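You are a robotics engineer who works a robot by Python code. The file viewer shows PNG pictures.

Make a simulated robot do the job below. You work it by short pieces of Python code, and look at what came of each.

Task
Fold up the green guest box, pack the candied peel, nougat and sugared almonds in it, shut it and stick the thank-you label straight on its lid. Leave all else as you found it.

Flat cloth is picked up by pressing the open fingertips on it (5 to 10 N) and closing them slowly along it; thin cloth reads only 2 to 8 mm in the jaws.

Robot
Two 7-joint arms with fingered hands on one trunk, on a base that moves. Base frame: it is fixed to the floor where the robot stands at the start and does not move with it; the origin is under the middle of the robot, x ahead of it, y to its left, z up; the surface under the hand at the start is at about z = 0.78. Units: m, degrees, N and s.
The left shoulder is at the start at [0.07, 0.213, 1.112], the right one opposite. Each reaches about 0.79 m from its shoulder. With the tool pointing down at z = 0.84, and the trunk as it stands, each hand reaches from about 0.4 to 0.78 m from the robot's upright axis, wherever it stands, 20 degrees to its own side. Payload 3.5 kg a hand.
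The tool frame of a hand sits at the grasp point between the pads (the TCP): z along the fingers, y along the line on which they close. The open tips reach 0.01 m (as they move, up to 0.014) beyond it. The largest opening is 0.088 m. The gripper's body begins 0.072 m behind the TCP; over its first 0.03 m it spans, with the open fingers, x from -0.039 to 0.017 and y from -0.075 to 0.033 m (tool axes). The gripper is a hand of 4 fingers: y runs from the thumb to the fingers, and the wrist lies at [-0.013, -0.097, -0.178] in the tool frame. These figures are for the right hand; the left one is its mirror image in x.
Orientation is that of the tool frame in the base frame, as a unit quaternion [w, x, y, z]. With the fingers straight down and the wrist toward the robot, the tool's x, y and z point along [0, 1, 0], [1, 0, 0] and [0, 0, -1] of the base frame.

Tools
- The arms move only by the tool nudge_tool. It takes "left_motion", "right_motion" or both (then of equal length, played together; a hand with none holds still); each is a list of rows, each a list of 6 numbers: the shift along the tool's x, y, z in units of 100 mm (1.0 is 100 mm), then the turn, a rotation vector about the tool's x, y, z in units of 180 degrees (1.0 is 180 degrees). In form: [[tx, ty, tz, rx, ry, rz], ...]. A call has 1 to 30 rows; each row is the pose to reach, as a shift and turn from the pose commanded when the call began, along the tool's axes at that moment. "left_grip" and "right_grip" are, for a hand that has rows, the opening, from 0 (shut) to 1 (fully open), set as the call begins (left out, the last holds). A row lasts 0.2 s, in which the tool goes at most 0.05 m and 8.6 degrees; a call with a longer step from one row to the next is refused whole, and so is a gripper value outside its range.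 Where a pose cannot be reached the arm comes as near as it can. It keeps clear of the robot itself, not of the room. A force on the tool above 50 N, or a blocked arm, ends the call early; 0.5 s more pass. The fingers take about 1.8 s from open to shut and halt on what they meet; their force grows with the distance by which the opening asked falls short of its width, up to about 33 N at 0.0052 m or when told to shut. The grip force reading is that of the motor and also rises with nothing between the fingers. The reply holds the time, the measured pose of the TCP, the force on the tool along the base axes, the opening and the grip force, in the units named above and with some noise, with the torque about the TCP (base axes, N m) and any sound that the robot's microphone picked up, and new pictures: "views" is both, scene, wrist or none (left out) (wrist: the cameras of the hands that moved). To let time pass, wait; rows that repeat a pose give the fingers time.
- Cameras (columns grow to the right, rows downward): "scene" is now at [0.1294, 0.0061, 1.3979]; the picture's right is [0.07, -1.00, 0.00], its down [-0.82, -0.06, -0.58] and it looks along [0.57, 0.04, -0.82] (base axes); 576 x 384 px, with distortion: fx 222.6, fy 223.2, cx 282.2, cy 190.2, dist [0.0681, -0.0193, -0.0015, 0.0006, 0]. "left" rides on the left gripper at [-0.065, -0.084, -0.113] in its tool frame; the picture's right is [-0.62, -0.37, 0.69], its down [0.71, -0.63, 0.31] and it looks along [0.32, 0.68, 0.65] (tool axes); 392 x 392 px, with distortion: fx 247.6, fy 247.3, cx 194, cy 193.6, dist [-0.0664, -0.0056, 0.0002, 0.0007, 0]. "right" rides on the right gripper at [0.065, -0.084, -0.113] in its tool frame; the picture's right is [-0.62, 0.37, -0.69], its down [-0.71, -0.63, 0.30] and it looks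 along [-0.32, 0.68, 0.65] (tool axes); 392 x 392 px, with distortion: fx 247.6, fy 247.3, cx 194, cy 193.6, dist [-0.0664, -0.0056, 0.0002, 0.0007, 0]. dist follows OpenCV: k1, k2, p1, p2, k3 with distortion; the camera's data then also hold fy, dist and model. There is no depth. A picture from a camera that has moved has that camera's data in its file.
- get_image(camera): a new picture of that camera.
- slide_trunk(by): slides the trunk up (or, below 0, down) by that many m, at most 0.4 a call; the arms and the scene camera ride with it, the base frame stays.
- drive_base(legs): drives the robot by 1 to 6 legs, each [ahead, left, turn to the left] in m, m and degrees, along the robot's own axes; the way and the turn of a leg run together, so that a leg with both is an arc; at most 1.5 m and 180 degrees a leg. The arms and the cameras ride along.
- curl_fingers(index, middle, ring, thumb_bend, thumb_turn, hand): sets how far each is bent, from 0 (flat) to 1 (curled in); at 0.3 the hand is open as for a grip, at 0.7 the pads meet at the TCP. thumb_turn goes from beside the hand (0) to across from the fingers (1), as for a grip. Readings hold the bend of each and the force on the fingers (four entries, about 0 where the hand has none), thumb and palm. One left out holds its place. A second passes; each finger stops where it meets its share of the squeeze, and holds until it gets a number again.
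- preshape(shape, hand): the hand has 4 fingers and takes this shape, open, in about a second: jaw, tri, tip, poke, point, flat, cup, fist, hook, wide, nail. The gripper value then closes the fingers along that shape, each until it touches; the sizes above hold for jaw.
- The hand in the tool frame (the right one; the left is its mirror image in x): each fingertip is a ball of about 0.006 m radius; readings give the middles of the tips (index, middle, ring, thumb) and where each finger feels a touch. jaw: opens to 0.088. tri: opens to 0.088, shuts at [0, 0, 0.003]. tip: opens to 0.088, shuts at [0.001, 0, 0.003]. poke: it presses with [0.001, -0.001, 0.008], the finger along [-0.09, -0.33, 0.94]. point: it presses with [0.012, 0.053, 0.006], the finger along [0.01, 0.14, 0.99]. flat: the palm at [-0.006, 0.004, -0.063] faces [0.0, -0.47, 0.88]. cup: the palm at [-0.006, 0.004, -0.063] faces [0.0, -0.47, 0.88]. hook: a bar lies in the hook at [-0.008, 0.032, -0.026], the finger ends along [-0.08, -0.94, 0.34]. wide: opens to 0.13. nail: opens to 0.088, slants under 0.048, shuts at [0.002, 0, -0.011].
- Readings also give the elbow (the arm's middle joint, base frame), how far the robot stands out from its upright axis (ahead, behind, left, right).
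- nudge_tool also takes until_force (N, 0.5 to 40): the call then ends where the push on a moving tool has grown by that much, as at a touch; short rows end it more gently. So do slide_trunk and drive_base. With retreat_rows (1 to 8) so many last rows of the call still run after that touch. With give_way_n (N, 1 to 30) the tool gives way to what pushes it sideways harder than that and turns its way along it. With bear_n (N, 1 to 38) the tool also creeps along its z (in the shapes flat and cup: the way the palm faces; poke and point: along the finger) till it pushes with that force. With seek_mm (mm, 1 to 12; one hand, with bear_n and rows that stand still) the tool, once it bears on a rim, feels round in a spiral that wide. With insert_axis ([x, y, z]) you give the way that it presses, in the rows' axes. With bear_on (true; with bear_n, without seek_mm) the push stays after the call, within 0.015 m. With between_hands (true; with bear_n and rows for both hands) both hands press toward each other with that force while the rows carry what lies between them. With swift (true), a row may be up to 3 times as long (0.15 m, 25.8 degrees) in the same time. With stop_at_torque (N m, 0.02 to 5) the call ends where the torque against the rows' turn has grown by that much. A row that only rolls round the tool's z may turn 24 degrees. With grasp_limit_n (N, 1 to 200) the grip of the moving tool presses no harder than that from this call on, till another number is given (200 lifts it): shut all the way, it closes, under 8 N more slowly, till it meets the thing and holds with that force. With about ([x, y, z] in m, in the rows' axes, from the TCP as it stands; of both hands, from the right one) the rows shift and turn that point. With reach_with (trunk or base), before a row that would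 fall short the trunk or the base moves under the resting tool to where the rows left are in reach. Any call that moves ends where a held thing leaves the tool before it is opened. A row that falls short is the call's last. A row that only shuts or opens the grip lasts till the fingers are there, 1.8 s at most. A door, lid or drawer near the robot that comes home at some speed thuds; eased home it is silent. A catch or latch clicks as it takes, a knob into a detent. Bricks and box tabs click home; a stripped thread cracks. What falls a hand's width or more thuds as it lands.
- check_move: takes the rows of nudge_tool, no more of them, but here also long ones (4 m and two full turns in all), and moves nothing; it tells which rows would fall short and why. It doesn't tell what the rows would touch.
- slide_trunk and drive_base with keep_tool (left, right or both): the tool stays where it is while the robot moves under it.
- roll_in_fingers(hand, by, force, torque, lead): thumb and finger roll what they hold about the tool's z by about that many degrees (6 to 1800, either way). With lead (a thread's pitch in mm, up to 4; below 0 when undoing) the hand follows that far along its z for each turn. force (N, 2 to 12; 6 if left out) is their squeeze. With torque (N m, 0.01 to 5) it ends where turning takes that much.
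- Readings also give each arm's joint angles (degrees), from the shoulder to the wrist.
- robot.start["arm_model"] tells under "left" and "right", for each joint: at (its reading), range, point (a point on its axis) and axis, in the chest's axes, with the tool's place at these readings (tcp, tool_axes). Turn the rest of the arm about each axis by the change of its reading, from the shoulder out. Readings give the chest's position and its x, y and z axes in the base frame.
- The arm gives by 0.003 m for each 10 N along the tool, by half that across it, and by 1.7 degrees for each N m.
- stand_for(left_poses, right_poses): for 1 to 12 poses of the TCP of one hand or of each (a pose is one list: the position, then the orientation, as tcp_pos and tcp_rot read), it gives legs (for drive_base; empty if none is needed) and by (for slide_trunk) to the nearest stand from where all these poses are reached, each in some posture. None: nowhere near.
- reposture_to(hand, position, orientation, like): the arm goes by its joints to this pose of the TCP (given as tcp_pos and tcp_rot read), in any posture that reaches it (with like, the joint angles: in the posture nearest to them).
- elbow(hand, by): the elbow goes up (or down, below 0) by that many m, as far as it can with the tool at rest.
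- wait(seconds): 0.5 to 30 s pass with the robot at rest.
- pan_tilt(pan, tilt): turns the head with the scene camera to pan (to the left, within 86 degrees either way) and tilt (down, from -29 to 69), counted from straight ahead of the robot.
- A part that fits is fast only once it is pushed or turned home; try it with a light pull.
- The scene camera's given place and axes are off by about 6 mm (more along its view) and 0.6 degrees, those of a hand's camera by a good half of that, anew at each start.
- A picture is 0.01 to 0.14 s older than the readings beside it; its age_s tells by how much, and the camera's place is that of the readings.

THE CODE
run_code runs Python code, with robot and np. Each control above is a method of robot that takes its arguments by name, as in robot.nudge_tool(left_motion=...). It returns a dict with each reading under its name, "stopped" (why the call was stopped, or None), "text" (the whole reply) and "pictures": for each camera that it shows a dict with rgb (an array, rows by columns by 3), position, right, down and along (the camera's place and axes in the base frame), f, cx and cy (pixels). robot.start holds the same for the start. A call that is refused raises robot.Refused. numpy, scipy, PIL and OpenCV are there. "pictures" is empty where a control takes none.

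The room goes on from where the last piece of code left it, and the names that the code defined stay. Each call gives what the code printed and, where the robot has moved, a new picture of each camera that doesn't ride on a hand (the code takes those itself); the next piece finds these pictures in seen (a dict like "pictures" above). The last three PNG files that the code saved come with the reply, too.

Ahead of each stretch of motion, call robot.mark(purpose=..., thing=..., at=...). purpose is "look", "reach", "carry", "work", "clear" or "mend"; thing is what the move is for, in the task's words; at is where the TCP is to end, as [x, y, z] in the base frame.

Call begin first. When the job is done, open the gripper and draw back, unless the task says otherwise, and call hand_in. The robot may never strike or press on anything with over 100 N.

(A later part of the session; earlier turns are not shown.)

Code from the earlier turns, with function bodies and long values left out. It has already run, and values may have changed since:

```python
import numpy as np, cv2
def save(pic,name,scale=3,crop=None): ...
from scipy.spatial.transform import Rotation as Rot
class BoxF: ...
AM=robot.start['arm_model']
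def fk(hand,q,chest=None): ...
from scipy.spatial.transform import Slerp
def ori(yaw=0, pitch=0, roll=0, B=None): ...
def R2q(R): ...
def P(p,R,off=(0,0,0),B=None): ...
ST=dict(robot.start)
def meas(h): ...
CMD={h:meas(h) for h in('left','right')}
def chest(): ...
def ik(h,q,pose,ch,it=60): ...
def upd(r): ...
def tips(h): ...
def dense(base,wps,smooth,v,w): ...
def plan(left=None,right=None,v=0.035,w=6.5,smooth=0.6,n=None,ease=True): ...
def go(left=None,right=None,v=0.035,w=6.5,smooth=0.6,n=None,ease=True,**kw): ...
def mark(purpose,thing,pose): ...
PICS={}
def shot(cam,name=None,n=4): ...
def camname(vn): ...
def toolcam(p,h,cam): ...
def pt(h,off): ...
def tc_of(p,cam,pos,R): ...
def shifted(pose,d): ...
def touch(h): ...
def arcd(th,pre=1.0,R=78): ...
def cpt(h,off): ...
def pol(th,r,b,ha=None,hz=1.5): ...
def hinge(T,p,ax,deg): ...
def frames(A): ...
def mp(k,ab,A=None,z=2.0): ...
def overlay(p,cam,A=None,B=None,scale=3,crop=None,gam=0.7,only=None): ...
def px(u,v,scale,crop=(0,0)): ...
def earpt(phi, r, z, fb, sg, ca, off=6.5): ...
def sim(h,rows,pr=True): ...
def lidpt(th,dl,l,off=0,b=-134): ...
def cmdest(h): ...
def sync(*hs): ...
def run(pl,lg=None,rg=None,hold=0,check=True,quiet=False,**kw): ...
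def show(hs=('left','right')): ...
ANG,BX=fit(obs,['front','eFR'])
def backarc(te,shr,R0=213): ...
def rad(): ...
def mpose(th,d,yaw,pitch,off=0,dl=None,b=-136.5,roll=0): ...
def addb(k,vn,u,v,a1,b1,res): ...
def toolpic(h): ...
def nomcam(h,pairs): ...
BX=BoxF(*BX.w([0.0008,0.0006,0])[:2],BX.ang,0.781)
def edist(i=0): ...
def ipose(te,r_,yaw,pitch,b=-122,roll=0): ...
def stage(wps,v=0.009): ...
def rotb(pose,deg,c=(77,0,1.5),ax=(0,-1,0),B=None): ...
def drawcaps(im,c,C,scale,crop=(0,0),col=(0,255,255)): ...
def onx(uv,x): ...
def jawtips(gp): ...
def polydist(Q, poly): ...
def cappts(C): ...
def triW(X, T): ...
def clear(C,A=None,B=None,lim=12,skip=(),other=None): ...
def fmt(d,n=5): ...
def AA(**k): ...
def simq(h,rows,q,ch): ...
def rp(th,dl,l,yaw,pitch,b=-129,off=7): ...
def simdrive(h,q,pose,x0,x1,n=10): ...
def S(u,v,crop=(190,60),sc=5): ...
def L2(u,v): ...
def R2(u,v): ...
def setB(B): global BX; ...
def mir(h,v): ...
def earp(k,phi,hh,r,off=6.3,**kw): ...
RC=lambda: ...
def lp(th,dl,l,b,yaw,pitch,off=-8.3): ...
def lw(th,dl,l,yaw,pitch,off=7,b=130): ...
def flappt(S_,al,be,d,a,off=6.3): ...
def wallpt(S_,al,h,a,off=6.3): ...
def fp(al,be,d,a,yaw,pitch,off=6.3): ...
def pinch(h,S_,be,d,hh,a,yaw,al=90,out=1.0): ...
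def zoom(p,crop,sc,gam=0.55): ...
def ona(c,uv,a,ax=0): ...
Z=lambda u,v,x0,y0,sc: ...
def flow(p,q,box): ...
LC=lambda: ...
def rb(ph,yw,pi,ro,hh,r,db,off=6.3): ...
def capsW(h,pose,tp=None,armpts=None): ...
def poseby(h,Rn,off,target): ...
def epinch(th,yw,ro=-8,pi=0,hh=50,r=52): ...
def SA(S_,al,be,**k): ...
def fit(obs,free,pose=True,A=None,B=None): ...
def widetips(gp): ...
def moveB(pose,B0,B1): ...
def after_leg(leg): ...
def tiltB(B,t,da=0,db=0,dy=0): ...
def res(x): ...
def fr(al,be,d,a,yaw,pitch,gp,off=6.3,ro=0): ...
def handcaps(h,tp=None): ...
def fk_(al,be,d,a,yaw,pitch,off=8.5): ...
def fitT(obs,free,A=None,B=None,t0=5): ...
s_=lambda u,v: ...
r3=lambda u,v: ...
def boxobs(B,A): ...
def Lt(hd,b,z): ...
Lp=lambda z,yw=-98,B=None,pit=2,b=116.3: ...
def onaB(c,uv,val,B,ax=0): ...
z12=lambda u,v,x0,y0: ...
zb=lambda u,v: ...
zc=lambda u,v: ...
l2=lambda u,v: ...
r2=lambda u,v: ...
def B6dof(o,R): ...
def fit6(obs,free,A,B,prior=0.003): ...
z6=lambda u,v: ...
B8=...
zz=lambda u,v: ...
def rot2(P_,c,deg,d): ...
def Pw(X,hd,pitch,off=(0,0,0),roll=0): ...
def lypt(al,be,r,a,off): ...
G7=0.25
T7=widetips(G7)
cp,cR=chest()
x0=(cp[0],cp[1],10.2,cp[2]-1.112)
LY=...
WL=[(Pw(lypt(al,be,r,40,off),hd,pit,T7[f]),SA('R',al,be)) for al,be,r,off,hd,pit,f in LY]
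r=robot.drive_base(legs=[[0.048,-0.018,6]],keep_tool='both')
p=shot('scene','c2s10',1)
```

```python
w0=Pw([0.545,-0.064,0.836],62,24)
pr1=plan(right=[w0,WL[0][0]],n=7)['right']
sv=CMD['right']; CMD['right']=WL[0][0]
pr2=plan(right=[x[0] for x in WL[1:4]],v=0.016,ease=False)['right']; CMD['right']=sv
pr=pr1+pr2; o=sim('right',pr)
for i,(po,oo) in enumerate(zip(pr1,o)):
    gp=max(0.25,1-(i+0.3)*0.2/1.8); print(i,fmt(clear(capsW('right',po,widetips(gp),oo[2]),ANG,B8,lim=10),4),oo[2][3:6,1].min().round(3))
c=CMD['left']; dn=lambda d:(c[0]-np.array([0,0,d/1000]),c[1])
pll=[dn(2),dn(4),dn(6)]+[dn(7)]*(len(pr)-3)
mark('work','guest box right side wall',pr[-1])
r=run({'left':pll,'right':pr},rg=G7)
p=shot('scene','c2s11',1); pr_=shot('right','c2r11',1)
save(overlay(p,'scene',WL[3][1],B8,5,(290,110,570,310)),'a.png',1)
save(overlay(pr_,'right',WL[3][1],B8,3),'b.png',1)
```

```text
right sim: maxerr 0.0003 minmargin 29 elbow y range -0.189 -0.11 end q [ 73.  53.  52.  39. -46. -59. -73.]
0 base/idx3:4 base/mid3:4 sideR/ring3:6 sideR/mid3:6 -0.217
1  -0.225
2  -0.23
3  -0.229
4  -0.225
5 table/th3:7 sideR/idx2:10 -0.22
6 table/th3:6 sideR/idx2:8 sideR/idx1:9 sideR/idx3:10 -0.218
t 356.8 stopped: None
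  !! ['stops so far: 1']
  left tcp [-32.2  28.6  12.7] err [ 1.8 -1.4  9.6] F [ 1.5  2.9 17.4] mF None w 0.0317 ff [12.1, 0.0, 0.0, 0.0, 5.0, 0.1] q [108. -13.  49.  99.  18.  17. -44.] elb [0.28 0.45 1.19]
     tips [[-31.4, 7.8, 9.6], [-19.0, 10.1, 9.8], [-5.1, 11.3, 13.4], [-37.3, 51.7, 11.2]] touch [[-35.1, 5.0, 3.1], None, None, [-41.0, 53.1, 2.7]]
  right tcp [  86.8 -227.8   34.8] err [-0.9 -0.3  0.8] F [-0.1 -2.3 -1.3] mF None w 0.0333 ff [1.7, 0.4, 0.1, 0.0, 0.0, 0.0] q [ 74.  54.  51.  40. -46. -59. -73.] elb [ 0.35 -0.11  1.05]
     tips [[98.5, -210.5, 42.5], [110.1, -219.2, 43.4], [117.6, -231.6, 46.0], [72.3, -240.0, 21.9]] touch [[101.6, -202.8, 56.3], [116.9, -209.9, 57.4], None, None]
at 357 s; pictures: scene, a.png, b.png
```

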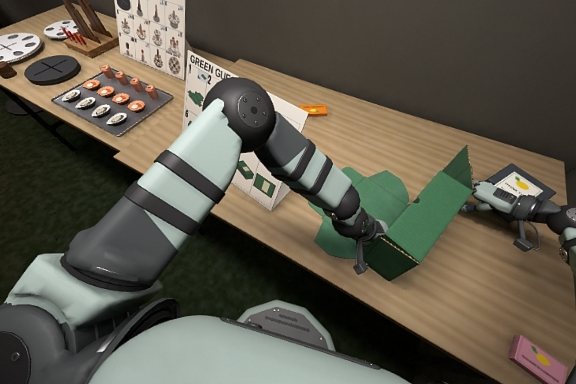

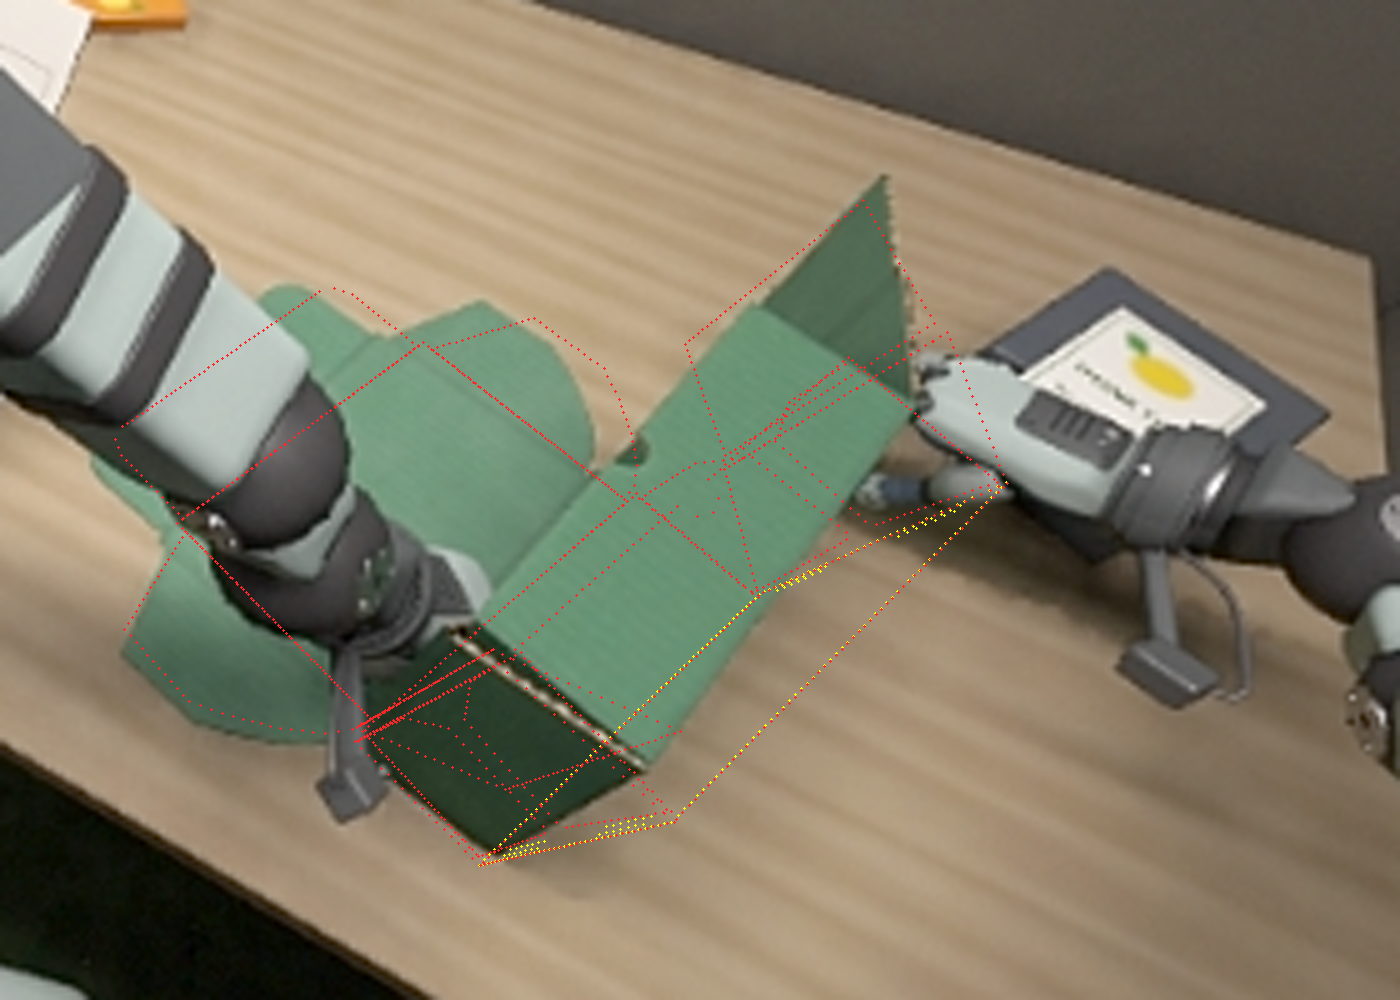

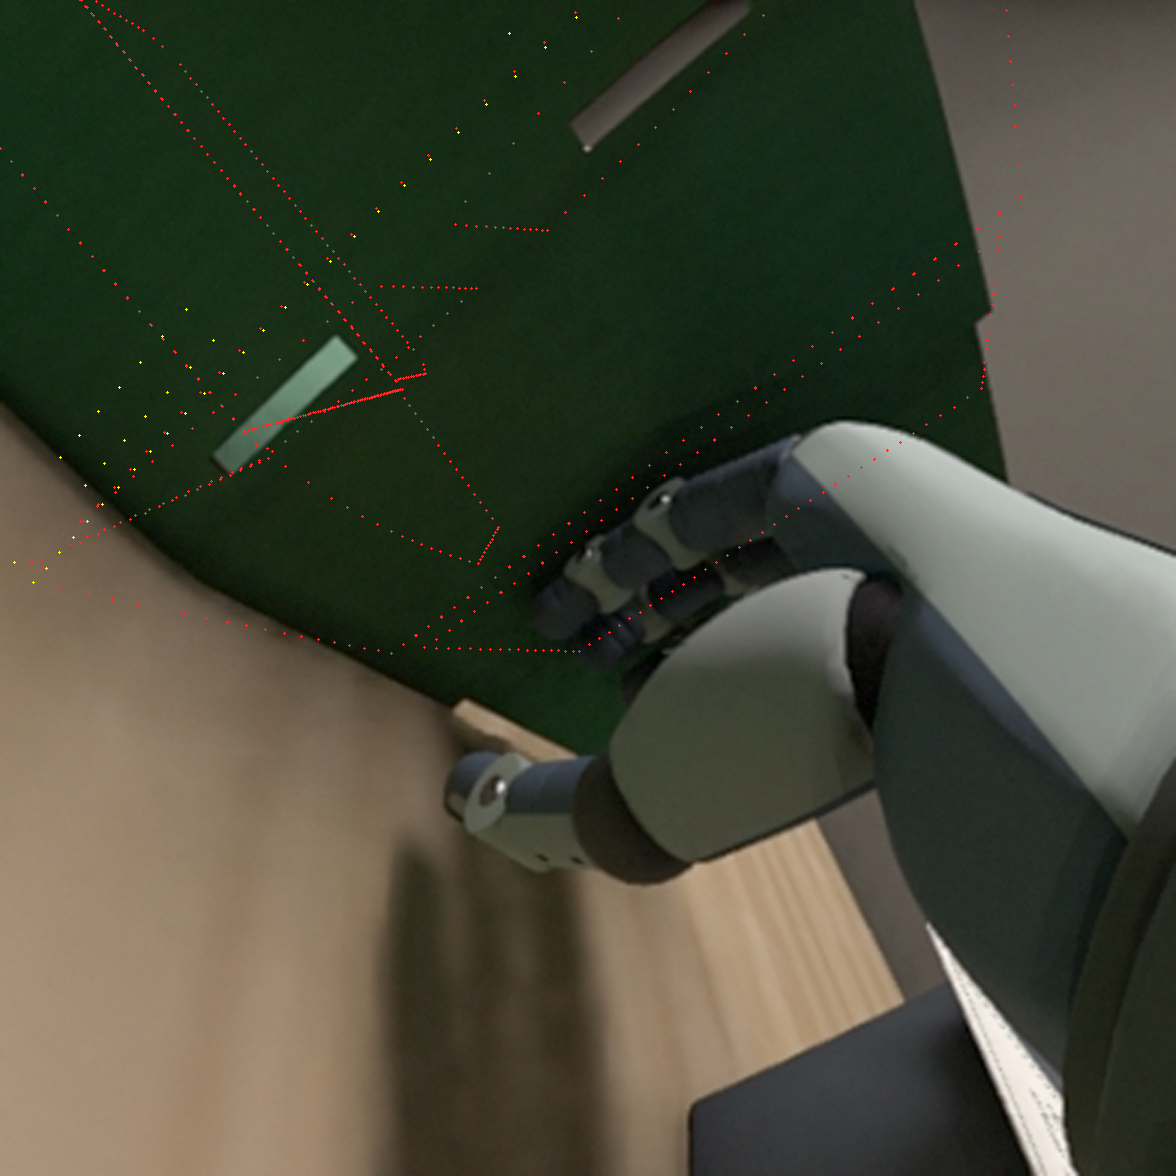

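```python
z5=lambda u,v:((u+.5)/5-.5+290,(v+.5)/5-.5+110)
obs=[(p,'scene','front',(-155,-117.5,0),z5(757,301)),(p,'scene','front',(-77,-117.5,0),z5(915,408)),(p,'scene','front',(-155,117.5,0),z5(472,622)),(p,'scene','front',(-77,117.5,0),z5(650,765)),
(p,'scene','base',(78,121,0.5),z5(497,858)),(p,'scene','wingR',(274,-179),z5(481,299)),(p,'scene','wingL',(274,179),z5(120,656)),(p,'scene','lid',(305,-109),z5(378,336)),(p,'scene','lid',(156,-109),z5(594,474)),(p,'scene','s2R',(-70.5,-281),z5(886,173)),(p,'scene','sideL',(-77.5,198,0),z5(450,635)),
(pr_,'right','base',(40.5,-114,0),r3(285,405)),(pr_,'right','base',(-40.5,-114,0),r3(660,70)),(pr_,'right','sideR',(-77.5,-198,0),r3(992,312)),(pr_,'right','sideR',(77.5,-198,0),r3(452,706))]
A9,B9=fit6(obs,['front','lid','back','sideR','s1R','sideL'],AA(sideR=28),B8)
print(B9.R.round(3), 'heading of lid dir',np.degrees(np.arctan2(-B9.R[0,1],B9.R[1,1])))
save(overlay(p,'scene',A9,B9,5,(290,110,570,310)),'a.png',1)
for k,ab in (('base',(77,120)),('base',(77,-120)),('base',(-77,120)),('base',(-77,-120)),('sideR',(77,-198)),('s2R',(70,-281)),('s2R',(-70,-281)),('tuck',(376,100)),('tuck',(376,-100)),('wingL',(274,179)),('wingR',(274,-179))):
    print(k,ab,B9.w(mp(k,ab,A9)/1000).round(3))
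print(fmt(clear(LC(),A9,B9,lim=30),14)); print((B9.b(meas('left')[0])*1000).round(1))
```

```text
fit {'front': 84.7, 'lid': -10.1, 'back': 96.7, 'sideR': 25.9, 's1R': -4.0, 'sideL': 86.5} o [0.4584 0.0816 0.86  ] res [1.3 1.1 1.  0.5 0.8 0.8 0.5 0.9 1.5 0.7 1.  1.6 1.5 0.5 0.4]
[[-0.005 -0.962  0.273]
 [-0.021  0.273  0.962]
 [-1.    -0.001 -0.021]] heading of lid dir 74.13563006438669
base (77, 120) [[0.343 0.115 0.783]]
base (77, -120) [[0.574 0.049 0.783]]
base (-77, 120) [[0.344 0.118 0.937]]
base (-77, -120) [[0.575 0.052 0.937]]
sideR (77, -198) [[0.651 0.063 0.782]]
s2R (70, -281) [[0.733 0.075 0.789]]
s2R (-70, -281) [[0.733 0.078 0.929]]
tuck (376, 100) [[0.444 0.395 0.773]]
tuck (376, -100) [[0.636 0.341 0.773]]
wingL (274, 179) [[0.34  0.319 0.781]]
wingR (274, -179) [[0.684 0.221 0.783]]
back/idx3:-6 lid/mid3:-6 lid/th3:-3 lid/ring3:-1 back/mid3:-1 lid/idx3:-1 wingL/th3:-0 s2L/palm:2 table/idx3:3 s1L/palm:4 table/mid3:4 lid/mid2:4 back/mid2:4 table/th3:5
[64.3 83.6 87.9]
at 357 s; pictures: a.png
```

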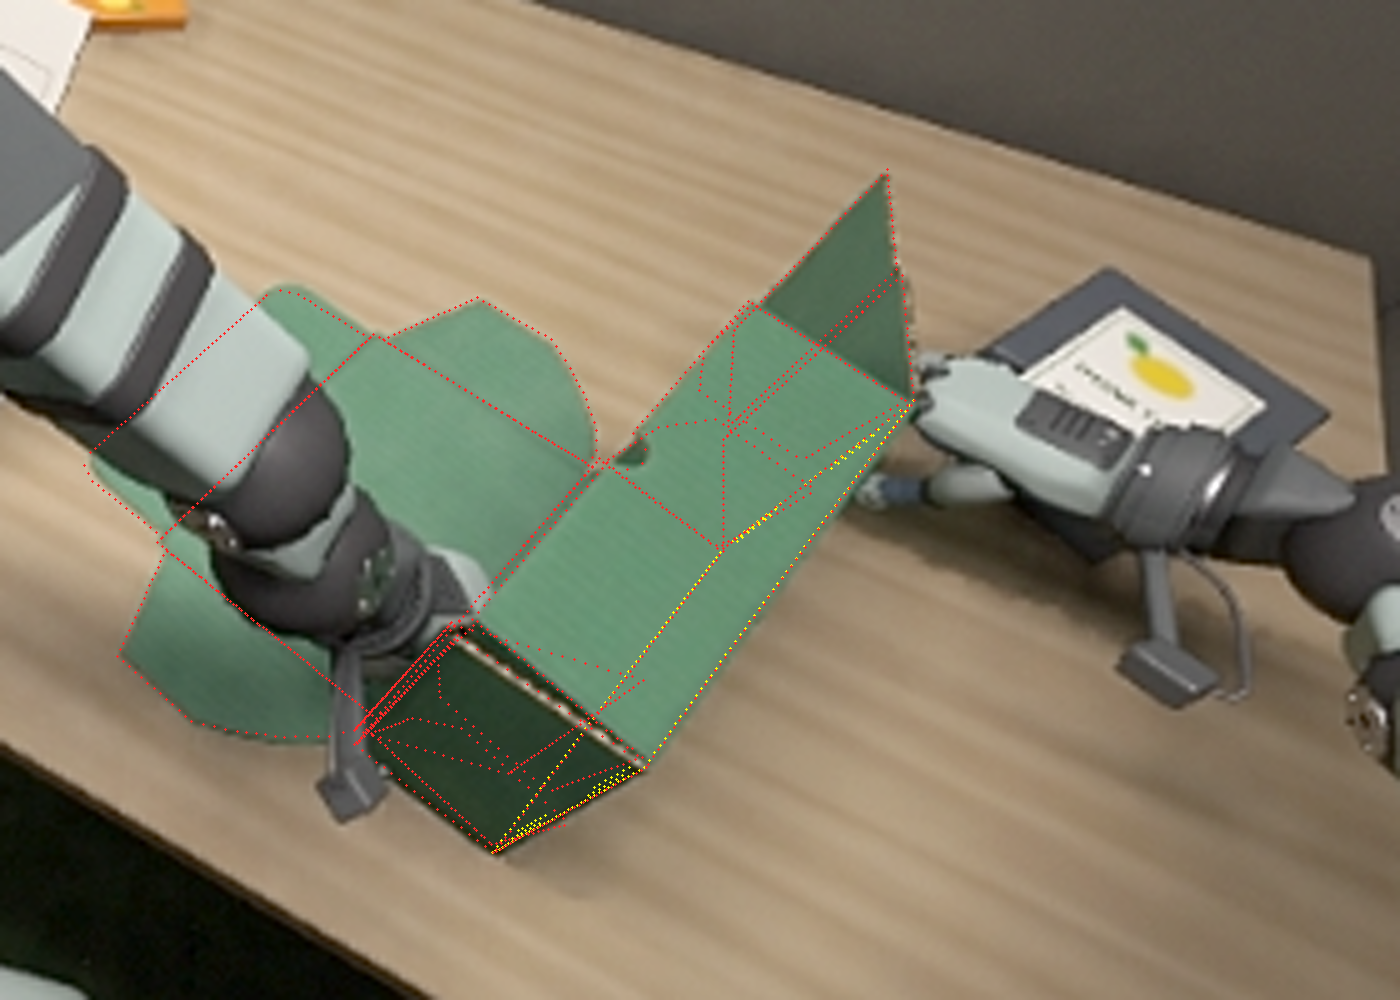

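```python
B8=B9; ANG.update(front=86,back=91,lid=-2,sideL=86.5)
print('idx tip',(B9.b(tips('right')[0])*1000).round(1))
def lypt(al,be,r,a,off): return B8.w(mp('sideR',(a,-(120+r)),SA('R',al,be),z=-off)[0]/1000)
c=meas('right'); T=frames(SA('R',25.9,0))['sideR']; X=np.linalg.inv(T)@np.r_[B9.b(c[0]+c[1]@T7[0]/1000)*1000,1]; print('in wall frame',X.round(1))
LY=[(40,0,84,10,77,29),(56,0,83,11,84,30),(72,0,82,12,92,30),(88,0,80,13,100,30)]
WL=[(Pw(lypt(al,be,r,36,off),hd,pit,T7[0]),SA('R',al,be)) for al,be,r,off,hd,pit in LY]
q=np.array(ST['right_joint angles']); ch=chest(); prev=CMD['right']; CLp=LC()
for po,A in WL:
    f,T=dense(prev,[po],0,0.02,4)
    for s_i in np.linspace(0,T,6)[1:]: q,e=ik('right',q,f(s_i),ch)
    pts=fk('right',q,ch)[2]; prev=po
    print(np.round(po[0],3),round(e,4),np.round(q),'miny',pts[3:6,1].min().round(3),fmt(clear(capsW('right',po,T7,pts),A,B8,lim=12,other=CLp),10))
```

```text
idx tip [  36.2 -180.7   20.6]
in wall frame [  35.9 -183.4   -7.2    1. ]
[0.656 0.052 0.815] 0.0 [ 67.  44.  68.  24. -34. -73. -81.] miny -0.126 s1R/idx2:2 s2R/idx2:2 s1R/idx1:3 sideR/idx1:3 s1R/idx3:3 sideR/idx2:3 s2R/idx3:4 s2R/idx1:5 sideR/idx3:5 s2R/mid2:11
[0.648 0.072 0.814] 0.0 [ 67.  39.  74.  17. -22. -83. -93.] miny -0.101 s1R/idx2:3 s2R/idx2:4 sideR/idx1:4 s1R/idx1:4 sideR/idx2:4 s1R/idx3:4 s2R/idx3:5 sideR/idx3:5 s2R/idx1:6 label/ring_:12
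[0.637 0.089 0.814] 0.0013 [  70.   34.   73.   11.   -0.  -91. -114.] miny -0.083 sideR/idx1:4 s1R/idx2:4 s1R/idx1:4 sideR/idx2:4 s2R/idx2:5 s1R/idx3:5 sideR/idx3:6 s2R/idx3:6 s2R/idx1:7 label/ring_:14
[0.621 0.102 0.814] 0.0041 [  71.   32.   69.   11.    3.  -95. -120.] miny -0.066 sideR/idx1:4 s1R/idx1:4 s1R/idx2:5 sideR/idx2:5 eFR/idx1:5 s1R/idx3:6 sideR/idx3:6 s2R/idx2:6 s2R/idx3:7 s2R/idx1:8
at 357 s; pictures: none, as the robot has not moved
```

```python
LY=[(40,0,66,8,76,29),(56,0,67,8.5,82,30),(72,0,68,9,89,30),(86,0,68,10,96,30)]
WL=[(Pw(lypt(al,be,r,36,off),hd,pit,T7[0]),SA('R',al,be)) for al,be,r,off,hd,pit in LY]
pr=plan(right=[x[0] for x in WL[:2]],v=0.012,ease=False)['right']; o=sim('right',pr+[x[0] for x in WL[2:]])
print([fmt(clear(capsW('right',po,T7,None),A,B8,lim=12),4) for po,A in WL])
c=CMD['left']; dn=lambda d:(c[0]-np.array([0,0,d/1000]),c[1])
pr=[CMD['right']]+pr; pll=[dn(2.5)]*len(pr)
mark('work','guest box right side wall',WL[-1][0])
r=run({'left':pll,'right':pr})
p=shot('scene','c2s12',1); pr_=shot('right','c2r12',1)
save(overlay(p,'scene',WL[1][1],B8,5,(290,110,570,310)),'a.png',1)
save(overlay(pr_,'right',WL[1][1],B8,3),'b.png',1)
```

```text
right sim: maxerr 0.0000 minmargin 16 elbow y range -0.1 -0.036 end q [ 67.  38.  72.  18. -26. -91. -94.]
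['sideR/idx2:-0 sideR/idx1:1 sideR/idx3:1 s1R/idx2:7', 'sideR/idx2:0 sideR/idx1:1 sideR/idx3:2 s1R/idx2:7', 'sideR/idx1:0 sideR/idx2:1 sideR/idx3:2 s1R/idx2:6', 'sideR/idx1:1 eBR/idx1:1 sideR/idx2:2 eFR/idx1:3']
t 358.1 stopped: None
  !! ['stops so far: 1']
  left tcp [-32.6  28.3  12.9] err [ 1.4 -1.7 12.3] F [ 0.6  3.3 23.5] mF None w 0.0298 ff [6.0, 0.1, 0.0, 0.1, 17.8, 0.1] q [108. -14.  49.  99.  18.  16. -43.] elb [0.28 0.45 1.19]
     tips [[-33.8, 5.9, 10.4], [-19.5, 9.8, 9.9], [-5.6, 10.9, 13.5], [-36.1, 48.7, 9.3]] touch [[-37.3, 4.3, 2.9], None, None, [-39.8, 51.5, 2.9]]
  right tcp [ 103.3 -198.4   34.7] err [ 1.6 -0.5  1.2] F [ 0.8 -1.9 -0.7] mF None w 0.0325 ff [1.6, 0.1, 0.0, 0.0, 0.0, 0.0] q [ 69.  47.  65.  30. -39. -73. -79.] elb [ 0.36 -0.08  1.03]
     tips [[113.1, -178.1, 42.6], [123.9, -187.9, 42.3], [134.1, -197.4, 46.4], [91.1, -212.5, 21.4]] touch [[110.3, -171.2, 56.1], None, None, None]
at 358 s; pictures: scene, a.png, b.png
```

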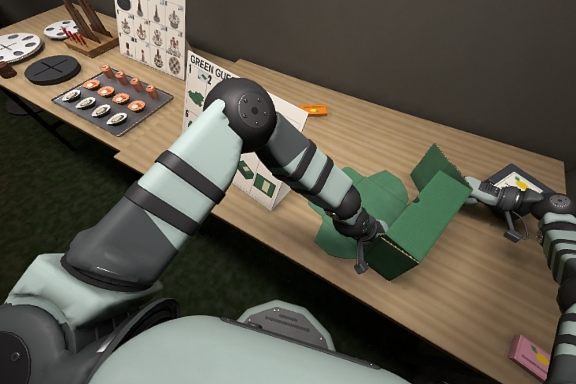

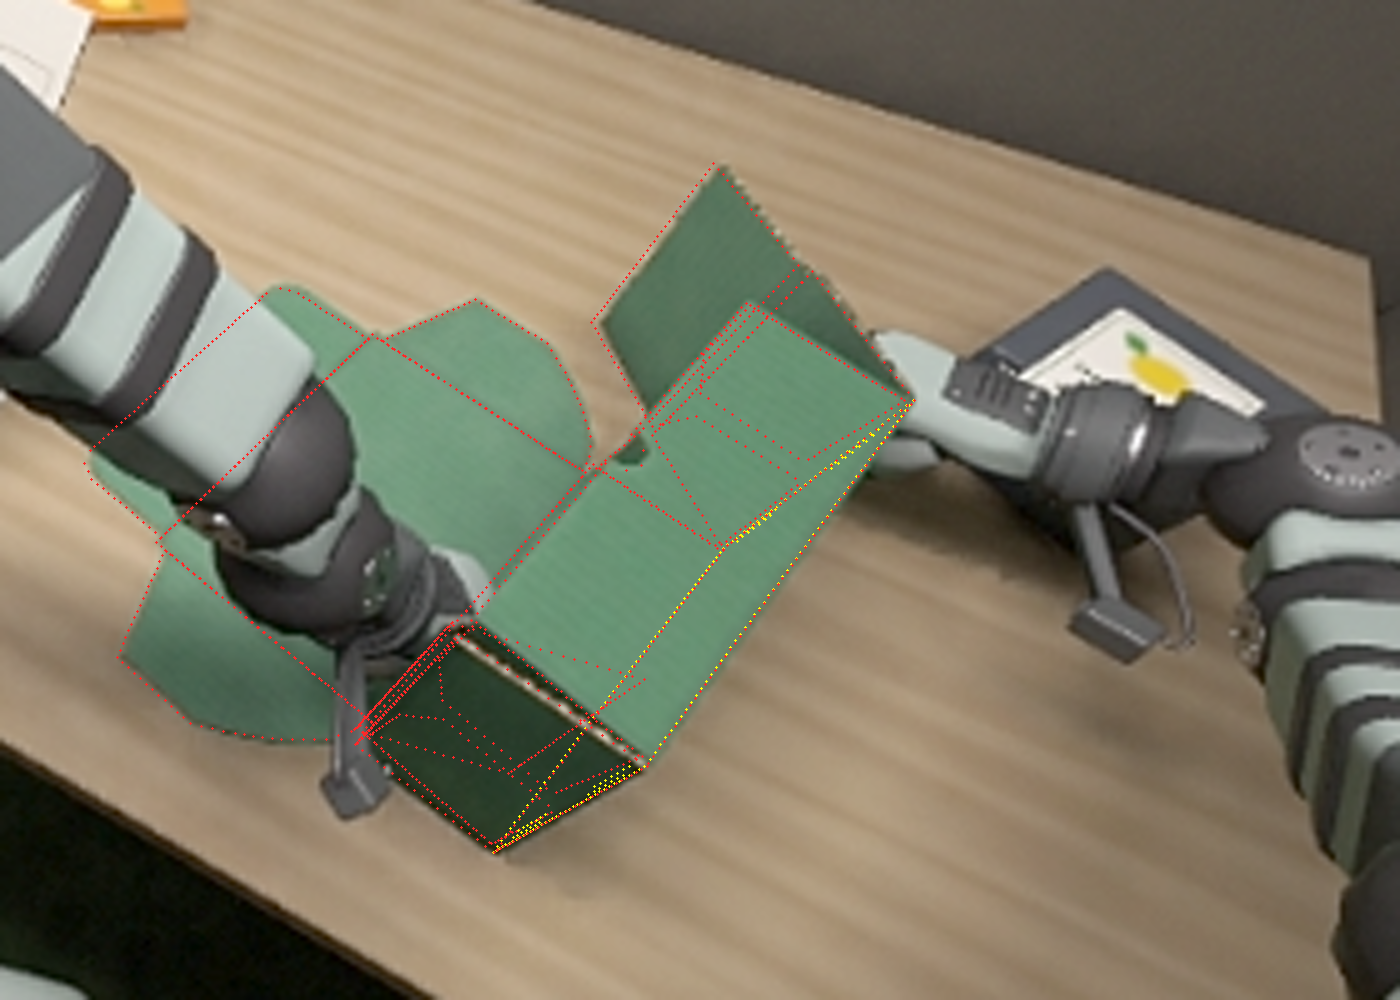

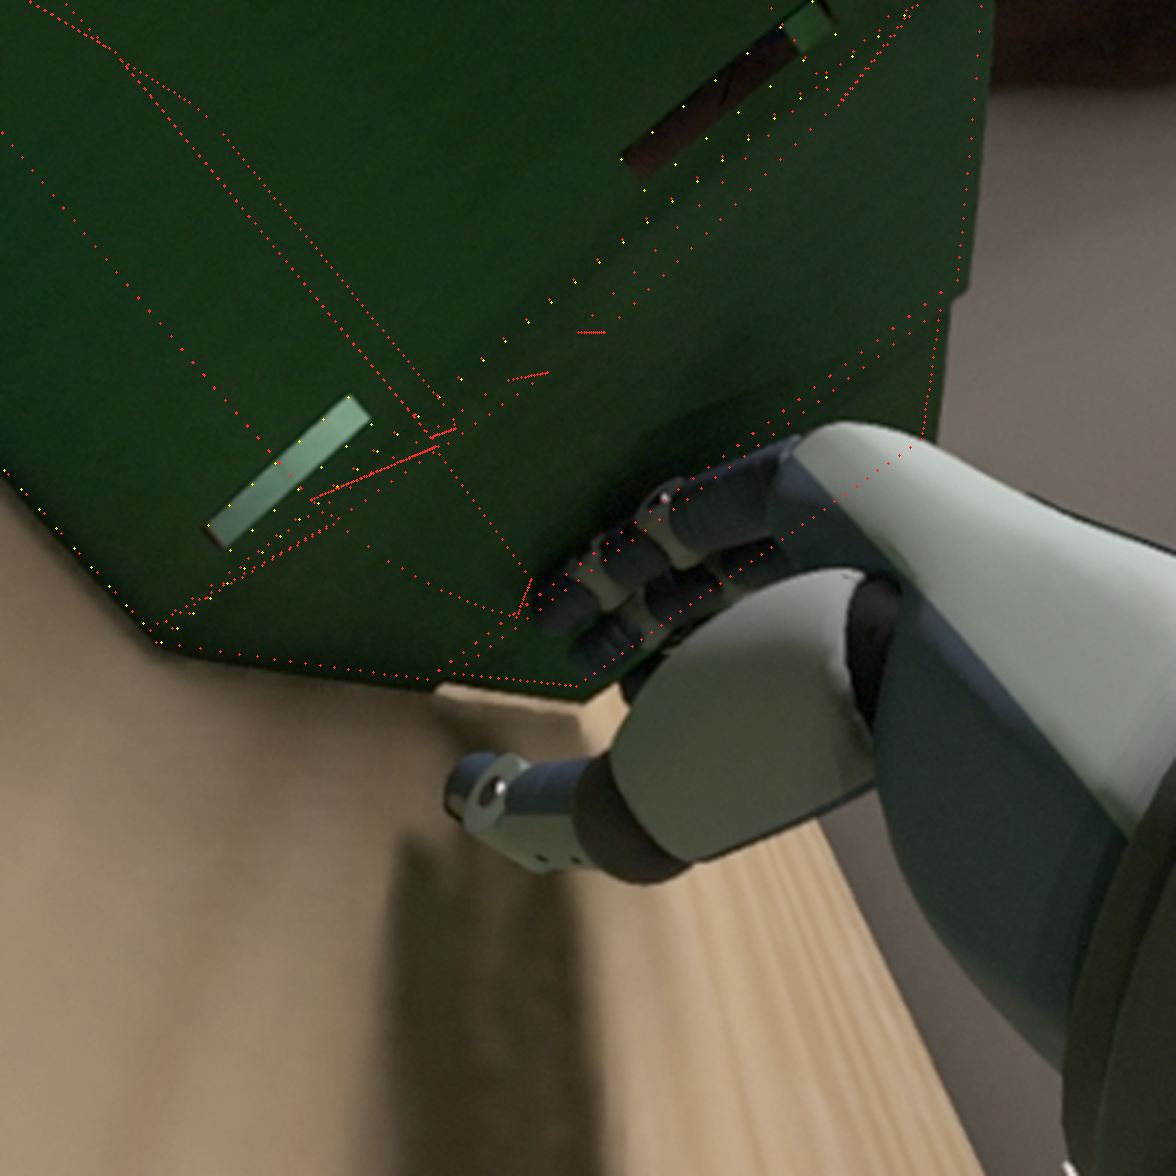

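```python
BXs=BX
def trial(B):
    setB(B); out=[]
    RTt=[(58,8,50,-20,62,16,0.68),(76,14,56,-14,70,22,0.68),(90,19,60,-10,78,26,0.68),(91,42,62,-6,82,27,0.68),(91,66,61,-6,85,28,0.53),(91,90,59,-6,86,27,0.53)]
    W=[fr(*z) for z in RTt]+[pinch('right','R',163,37,45,-6,88,out=0.3)[0]]
    q=np.array([100,55,20,70,-44,-50,-78.]); ch=chest(); 
    q,e=ik('right',q,W[0],ch); prev=W[0]; my=0; mq=99; me=0; mm=99; lo,hi=np.array(AM['right']['range']).T
    for po in W[1:]:
        f,T=dense(prev,[po],0,0.02,4)
        for s_i in np.linspace(0,T,4):
            q,e=ik('right',q,f(s_i),ch); my=min(my,fk('right',q,ch)[2][3:6,1].min()); mq=min(mq,q[3]); me=max(me,e); mm=min(mm,np.minimum(q-lo,hi-q).min())
        prev=po
    po=P([-8,116,52],ori(-97,2)); ql,e=ik('left',[115,12,40,110,6,6,-68],po,ch)
    print(B.o[:2],B.ang,'R miny %.3f q4 %.0f err %.3f margin %.0f'%(my,mq,me,mm),'L',np.round(ql),fmt(clear(capsW('left',po,None,fk('left',ql,ch)[2]),AA(back=90,lid=0),B,lim=30,skip=('sideL','s1L','s2L','eFL','eBL')),3), 'wingL tip',B.w([0.077,0.179,0.197]).round(3))
for x_,y_,h_ in ((0.43,0.17,20),(0.43,0.15,30),(0.43,0.19,12),(0.42,0.13,40),(0.44,0.17,28)): trial(BoxF(x_,y_,h_,0.781))
setB(BXs)
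```

```text
[0.43 0.17] 20 R miny -0.233 q4 88 err 0.000 margin 21 L [114.   6.  42. 106.   1.  -9. -81.] wingL/wrist:25 wingL/fore1:28 wingL/ring_:29 wingL tip [0.441 0.365 0.978]
[0.43 0.15] 30 R miny -0.240 q4 66 err 0.000 margin 35 L [115.   3.  46. 112.   6.   5. -69.] wingL/wrist:25 wingL/fore1:28 wingL/ring_:29 wingL tip [0.407 0.344 0.978]
[0.43 0.19] 12 R miny -0.217 q4 99 err 0.000 margin 14 L [114.   7.  39.  99.  -1. -21. -89.] wingL/wrist:25 wingL/fore1:28 wingL/ring_:29 wingL tip [0.468 0.381 0.978]
[0.42 0.13] 40 R miny -0.228 q4 46 err 0.000 margin 18 L [115.  -3.  51. 117.  13.  19. -53.] wingL/wrist:25 wingL/fore1:28 wingL/ring_:29 wingL tip [0.364 0.317 0.978]
[0.44 0.17] 28 R miny -0.226 q4 71 err 0.000 margin 36 L [115.   6.  43. 109.   4.  -0. -74.] wingL/wrist:25 wingL/fore1:28 wingL/ring_:29 wingL tip [0.424 0.364 0.978]
at 358 s; pictures: none, as the robot has not moved
```

```python
pr1=plan(right=[x[0] for x in WL[2:]],v=0.012,ease=False)['right']
sv=CMD['right']; CMD['right']=pr1[-1]
SB=Pw([0.50,-0.13,0.985],55,18)
wb=[Pw([0.635,0.055,0.826],84,29),Pw([0.618,0.012,0.85],72,27),Pw([0.565,-0.07,0.925],62,22),SB]
pr2=plan(right=wb,v=0.035)['right']; CMD['right']=sv
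o=sim('right',pr1+pr2)
for i,(po,oo) in enumerate(zip(pr2,o[len(pr1):])):
    print(i,np.round(po[0],3),fmt(clear(capsW('right',po,T7,oo[2]),SA('R',52,0),B8,lim=12),4),oo[2][3:6,1].min().round(3))
```

```text
right sim: maxerr 0.0002 minmargin 11 elbow y range -0.148 -0.037 end q [157.  47. -60.  85. -73. -36. -58.]
0 [0.621 0.08  0.817] sideR/idx1:-10 sideR/mid1:-10 s1R/ring1:-8 s2R/ring1:-8 -0.099
1 [0.63  0.063 0.824] sideR/idx2:-6 sideR/idx1:-5 sideR/idx3:-5 sideR/mid2:3 -0.119
2 [0.63  0.043 0.833] sideR/idx2:10 sideR/idx1:11 sideR/idx3:12 -0.148
3 [0.622 0.022 0.845]  -0.18
4 [0.61  0.    0.861]  -0.203
5 [ 0.597 -0.021  0.88 ]  -0.22
6 [ 0.583 -0.043  0.9  ]  -0.234
7 [ 0.568 -0.064  0.92 ] wall/fore:19 wall/fore1:23 -0.248
8 [ 0.55  -0.084  0.939] wall/fore:7 wall/fore1:11 -0.26
9 [ 0.531 -0.102  0.957] wall/fore:-4 wall/fore1:-0 -0.271
10 [ 0.511 -0.12   0.975] wall/fore:-14 wall/fore1:-10 wall/wrist:23 -0.281
11 [ 0.5   -0.13   0.985] wall/fore:-20 wall/fore1:-16 wall/wrist:16 -0.287
at 358 s; pictures: none, as the robot has not moved
```

```python
sv=CMD['right']; CMD['right']=pr1[-1]
SB=Pw([0.53,-0.07,1.01],25,12)
wb=[Pw([0.635,0.055,0.826],82,29),Pw([0.622,0.018,0.855],66,26),Pw([0.585,-0.03,0.93],44,20),SB]
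pr2=plan(right=wb,v=0.035)['right']; CMD['right']=sv
o=sim('right',pr1+pr2)
for i,(po,oo) in enumerate(zip(pr2,o[len(pr1):])):
    print(i,np.round(po[0],3),fmt(clear(capsW('right',po,T7,oo[2]),SA('R',52,0),B8,lim=12),4),oo[2][3:6,1].min().round(3),np.round(oo[0]))
```

```text
right sim: maxerr 0.0001 minmargin 7 elbow y range -0.124 -0.037 end q [163.  23. -53. 114. -45.  -9. -46.]
0 [0.62  0.081 0.817] sideR/mid1:-10 s1R/ring1:-10 s2R/ring1:-9 sideR/palm:-9 -0.098 [ 67.  40.  71.  21. -31. -87. -88.]
1 [0.628 0.066 0.822] sideR/idx1:-9 sideR/idx2:-8 sideR/idx3:-6 sideR/mid2:-1 -0.118 [ 68.  44.  68.  25. -39. -80. -80.]
2 [0.633 0.052 0.829] sideR/idx2:5 sideR/idx1:6 sideR/idx3:6 -0.14 [ 71.  48.  58.  30. -49. -70. -70.]
3 [0.629 0.038 0.84 ]  -0.165 [ 82.  52.  34.  39. -61. -52. -59.]
4 [0.624 0.024 0.851]  -0.179 [ 98.  52.  10.  53. -63. -37. -59.]
5 [0.616 0.011 0.867]  -0.183 [112.  52.  -5.  67. -59. -29. -62.]
6 [ 0.606 -0.002  0.887]  -0.183 [125.  50. -17.  78. -55. -23. -63.]
7 [ 0.597 -0.015  0.907]  -0.182 [136.  48. -26.  87. -52. -18. -63.]
8 [ 0.586 -0.028  0.927]  -0.179 [144.  44. -33.  95. -50. -14. -62.]
9 [ 0.571 -0.04   0.95 ]  -0.174 [152.  39. -40. 102. -47. -11. -59.]
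10 [ 0.555 -0.052  0.973]  -0.167 [158.  34. -45. 108. -45.  -9. -55.]
11 [ 0.539 -0.063  0.997]  -0.16 [162.  27. -50. 112. -44.  -9. -50.]
12 [ 0.53 -0.07  1.01]  -0.155 [163.  23. -53. 114. -45.  -9. -46.]
at 358 s; pictures: none, as the robot has not moved
```

```python
def Rz_t(R,d): return R@Rot.from_euler('z',d,degrees=True).as_matrix()
def LPIN(B,z=57,b=116.3,a=-5,roll=40,back=0,pit=2,tw=7):
    R=Rz_t(ori(-90,pit,roll,B=B),tw); po=P([a,b,z],R,B=B); return (po[0]-R[:,2]*back/1000,R)
G5=0.45; JT=jawtips(G5)
H=LPIN(B8,b=113,back=48)
c=meas('left'); l1=(c[0]+np.array([0,0,0.012]),c[1]); 
Rm=Slerp([0,1],Rot.from_matrix([c[1],H[1]]))(0.3).as_matrix()
l2_=(B8.w(np.array([40,95,108])/1000),Rm)
sv=CMD['left']; CMD['left']=c; plh=plan(left=[l1,l2_,H],v=0.03)['left']; CMD['left']=sv
o=sim('left',plh+[LPIN(B8,b=113,back=24),LPIN(B8,b=113)])
for i,(po,oo) in enumerate(zip(plh+[LPIN(B8,b=113,back=24),LPIN(B8,b=113)],o)):
    print(i,np.round(B8.b(po[0])*1000),fmt(clear(capsW('left',po,JT,oo[2]),SA('R',52,0),B8,lim=14),5),np.round(oo[0]))
```

```text
left sim: maxerr 0.0003 minmargin 11 elbow y range 0.456 0.609 end q [ 94.  11.  51. 112. -14.  20. -32.]
0 [54. 84. 89.] s2L/palm:4 s1L/palm:5 s2L/thenar:5 s1L/thenar:6 s2L/th1:7 [110. -12.  49. 100.  17.  15. -43.]
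1 [48. 88. 95.] s2L/thenar:9 s1L/thenar:10 s2L/th1:13 s1L/th1:13 s2L/palm:14 [111.  -9.  47. 102.  12.  15. -41.]
2 [ 43.  92. 102.]  [110.  -5.  46. 104.   7.  14. -41.]
3 [ 37.  96. 107.]  [109.  -1.  46. 106.   4.  14. -41.]
4 [ 26.  99. 105.]  [108.   3.  46. 107.   1.  14. -39.]
5 [ 15. 101. 103.]  [107.   6.  47. 109.  -1.  14. -38.]
6 [  4. 104. 101.]  [106.   9.  48. 110.  -4.  14. -36.]
7 [ -7. 107.  99.]  [104.  12.  49. 112.  -6.  14. -35.]
8 [-18. 110.  97.] s1L/th3:13 [103.  14.  49. 113.  -9.  14. -33.]
9 [-30. 113.  95.] s1L/th3:12 sideL/th3:13 [101.  17.  50. 115. -11.  15. -31.]
10 [-36. 115.  94.] s1L/th3:12 sideL/th3:13 [100.  18.  50. 116. -12.  15. -31.]
11 [-20. 114.  75.] sideL/th2:6 s1L/th2:7 sideL/th3:8 s1L/th3:9 s2L/idx3:10 [ 97.  15.  51. 114. -13.  18. -32.]
12 [ -5. 113.  57.] s1L/thenar:-2 sideL/thenar:-1 s2L/thenar:-1 sideL/th1:-0 s1L/th1:-0 [ 94.  11.  51. 112. -14.  20. -32.]
at 358 s; pictures: none, as the robot has not moved
```

```python
RO=32
H=LPIN(B8,b=113,back=45,roll=RO)
Rm=Slerp([0,1],Rot.from_matrix([c[1],H[1]]))(0.3).as_matrix(); l2_=(B8.w(np.array([38,95,108])/1000),Rm)
sv=CMD['left']; CMD['left']=c; plh=plan(left=[l1,l2_,H],v=0.03)['left']; CMD['left']=sv
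ex=[LPIN(B8,b=113,back=22,roll=RO),LPIN(B8,b=113,roll=RO)]
o=sim('left',plh+ex)
print([fmt(clear(capsW('left',po,JT,oo[2]),SA('R',52,0),B8,lim=12),3) for po,oo in list(zip(plh+ex,o))[-6:]])
sv=CMD['right']; CMD['right']=pr1[-1]
SB=Pw([0.535,-0.06,1.005],33,12)
wb=[Pw([0.635,0.055,0.826],82,29),Pw([0.622,0.018,0.855],66,26),Pw([0.588,-0.025,0.93],47,20),SB]
pr2=plan(right=wb,v=0.035)['right']; CMD['right']=sv
pr=pr1+pr2; n0=len(pr1)+3
pll=[CMD['left']]*n0+[(CMD['left'][0]*0.4+c[0]*0.6,c[1])]+plh
N=max(len(pr),len(pll)); pr=pr+[pr[-1]]*(N-len(pr)); pll=pll+[pll[-1]]*(N-len(pll))
o=sim('right',pr); print(N,min(oo[2][3:6,1].min() for oo in o))
mark('work','guest box right side wall',pr1[-1])
r=run({'left':pll[:len(pr1)],'right':pr[:len(pr1)]})
p=shot('scene','c2s13',1)
assert not r['stopped'] and sum(ST['right_finger forces'])<8
mark('mend','guest box (stand it up again)',H)
r=run({'left':pll[len(pr1):],'right':pr[len(pr1):]},lg=G5)
p=shot('scene','c2s14',1); pl_=shot('left','c2l14',1)
save(overlay(PICS['c2s13'],'scene',SA('R',86,0),B8,5,(290,110,570,310)),'a.png',1)
save(overlay(p,'scene',SA('R',52,0),B8,5,(290,110,570,310)),'b.png',1)
save(overlay(pl_,'left',SA('R',52,0),B8,3),'c.png',1)
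```

```text
left sim: maxerr 0.0003 minmargin 11 elbow y range 0.456 0.62 end q [ 88.  14.  51. 110. -21.  15. -35.]
['', '', '', '', 'sideL/th2:6 s1L/th2:7 sideL/th3:8', 's1L/thenar:0 s1L/th1:1 sideL/th1:1']
right sim: maxerr 0.0003 minmargin 8 elbow y range -0.123 -0.037 end q [162.  26. -51. 110. -46. -14. -51.]
19 -0.1826766259865618
t 359.3 stopped: None
  !! ['stops so far: 1']
  left tcp [-33.5  27.8  11.8] err [ 0.5 -2.2 11.2] F [ 0.9  2.7 22.1] mF None w 0.0308 ff [7.6, 0.1, 0.0, 0.1, 15.2, 0.0] q [108. -14.  49.  99.  18.  16. -44.] elb [0.28 0.45 1.19]
     tips [[-33.5, 5.0, 7.2], [-20.4, 9.3, 8.8], [-6.5, 10.4, 12.4], [-36.8, 48.6, 9.3]] touch [[-37.5, 3.4, 2.5], None, None, [-39.9, 50.7, 2.4]]
  right tcp [  99.8 -167.4   34.2] err [ 0.7 -1.1  1.1] F [ 1.2 -0.6 -0.7] mF None w 0.0325 ff [1.6, 0.0, 0.1, 0.0, 0.0, 0.1] q [ 68.  39.  72.  20. -26. -90. -93.] elb [ 0.38 -0.04  1.02]
     tips [[103.8, -147.2, 42.7], [117.3, -152.4, 42.0], [129.4, -159.2, 46.0], [91.4, -183.9, 20.7]] touch [[99.6, -140.5, 56.0], None, None, None]
t 364.1 stopped: None
  !! ['stops so far: 1']
  left tcp [-46.   56.7 107. ] err [ 0.6 -0.9  1.3] F [-0.6 -0.2  0.8] mF None w 0.039 ff [0.0, 0.1, 0.0, 0.0, 0.1, 0.0] q [ 92.  22.  53. 113. -17.  10. -35.] elb [0.24 0.63 1.11]
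     tips [[-33.9, 35.0, 112.9], [-27.5, 39.1, 100.2], [-18.4, 42.8, 90.7], [-63.9, 75.0, 102.5]] touch None
  right tcp [ -45.9 -252.   225.7] err [1.1 0.3 1.7] F [0.3 0.4 0.5] mF None w 0.0326 ff [0.1, 0.0, 0.0, 0.0, 0.1, 0.0] q [163.  26. -51. 110. -46. -15. -51.] elb [ 0.24 -0.06  1.35]
     tips [[-24.4, -246.4, 227.4], [-23.2, -260.7, 226.4], [-22.4, -274.6, 230.6], [-67.8, -252.1, 218.9]] touch None
at 364 s; pictures: scene, a.png, b.png, c.png
```

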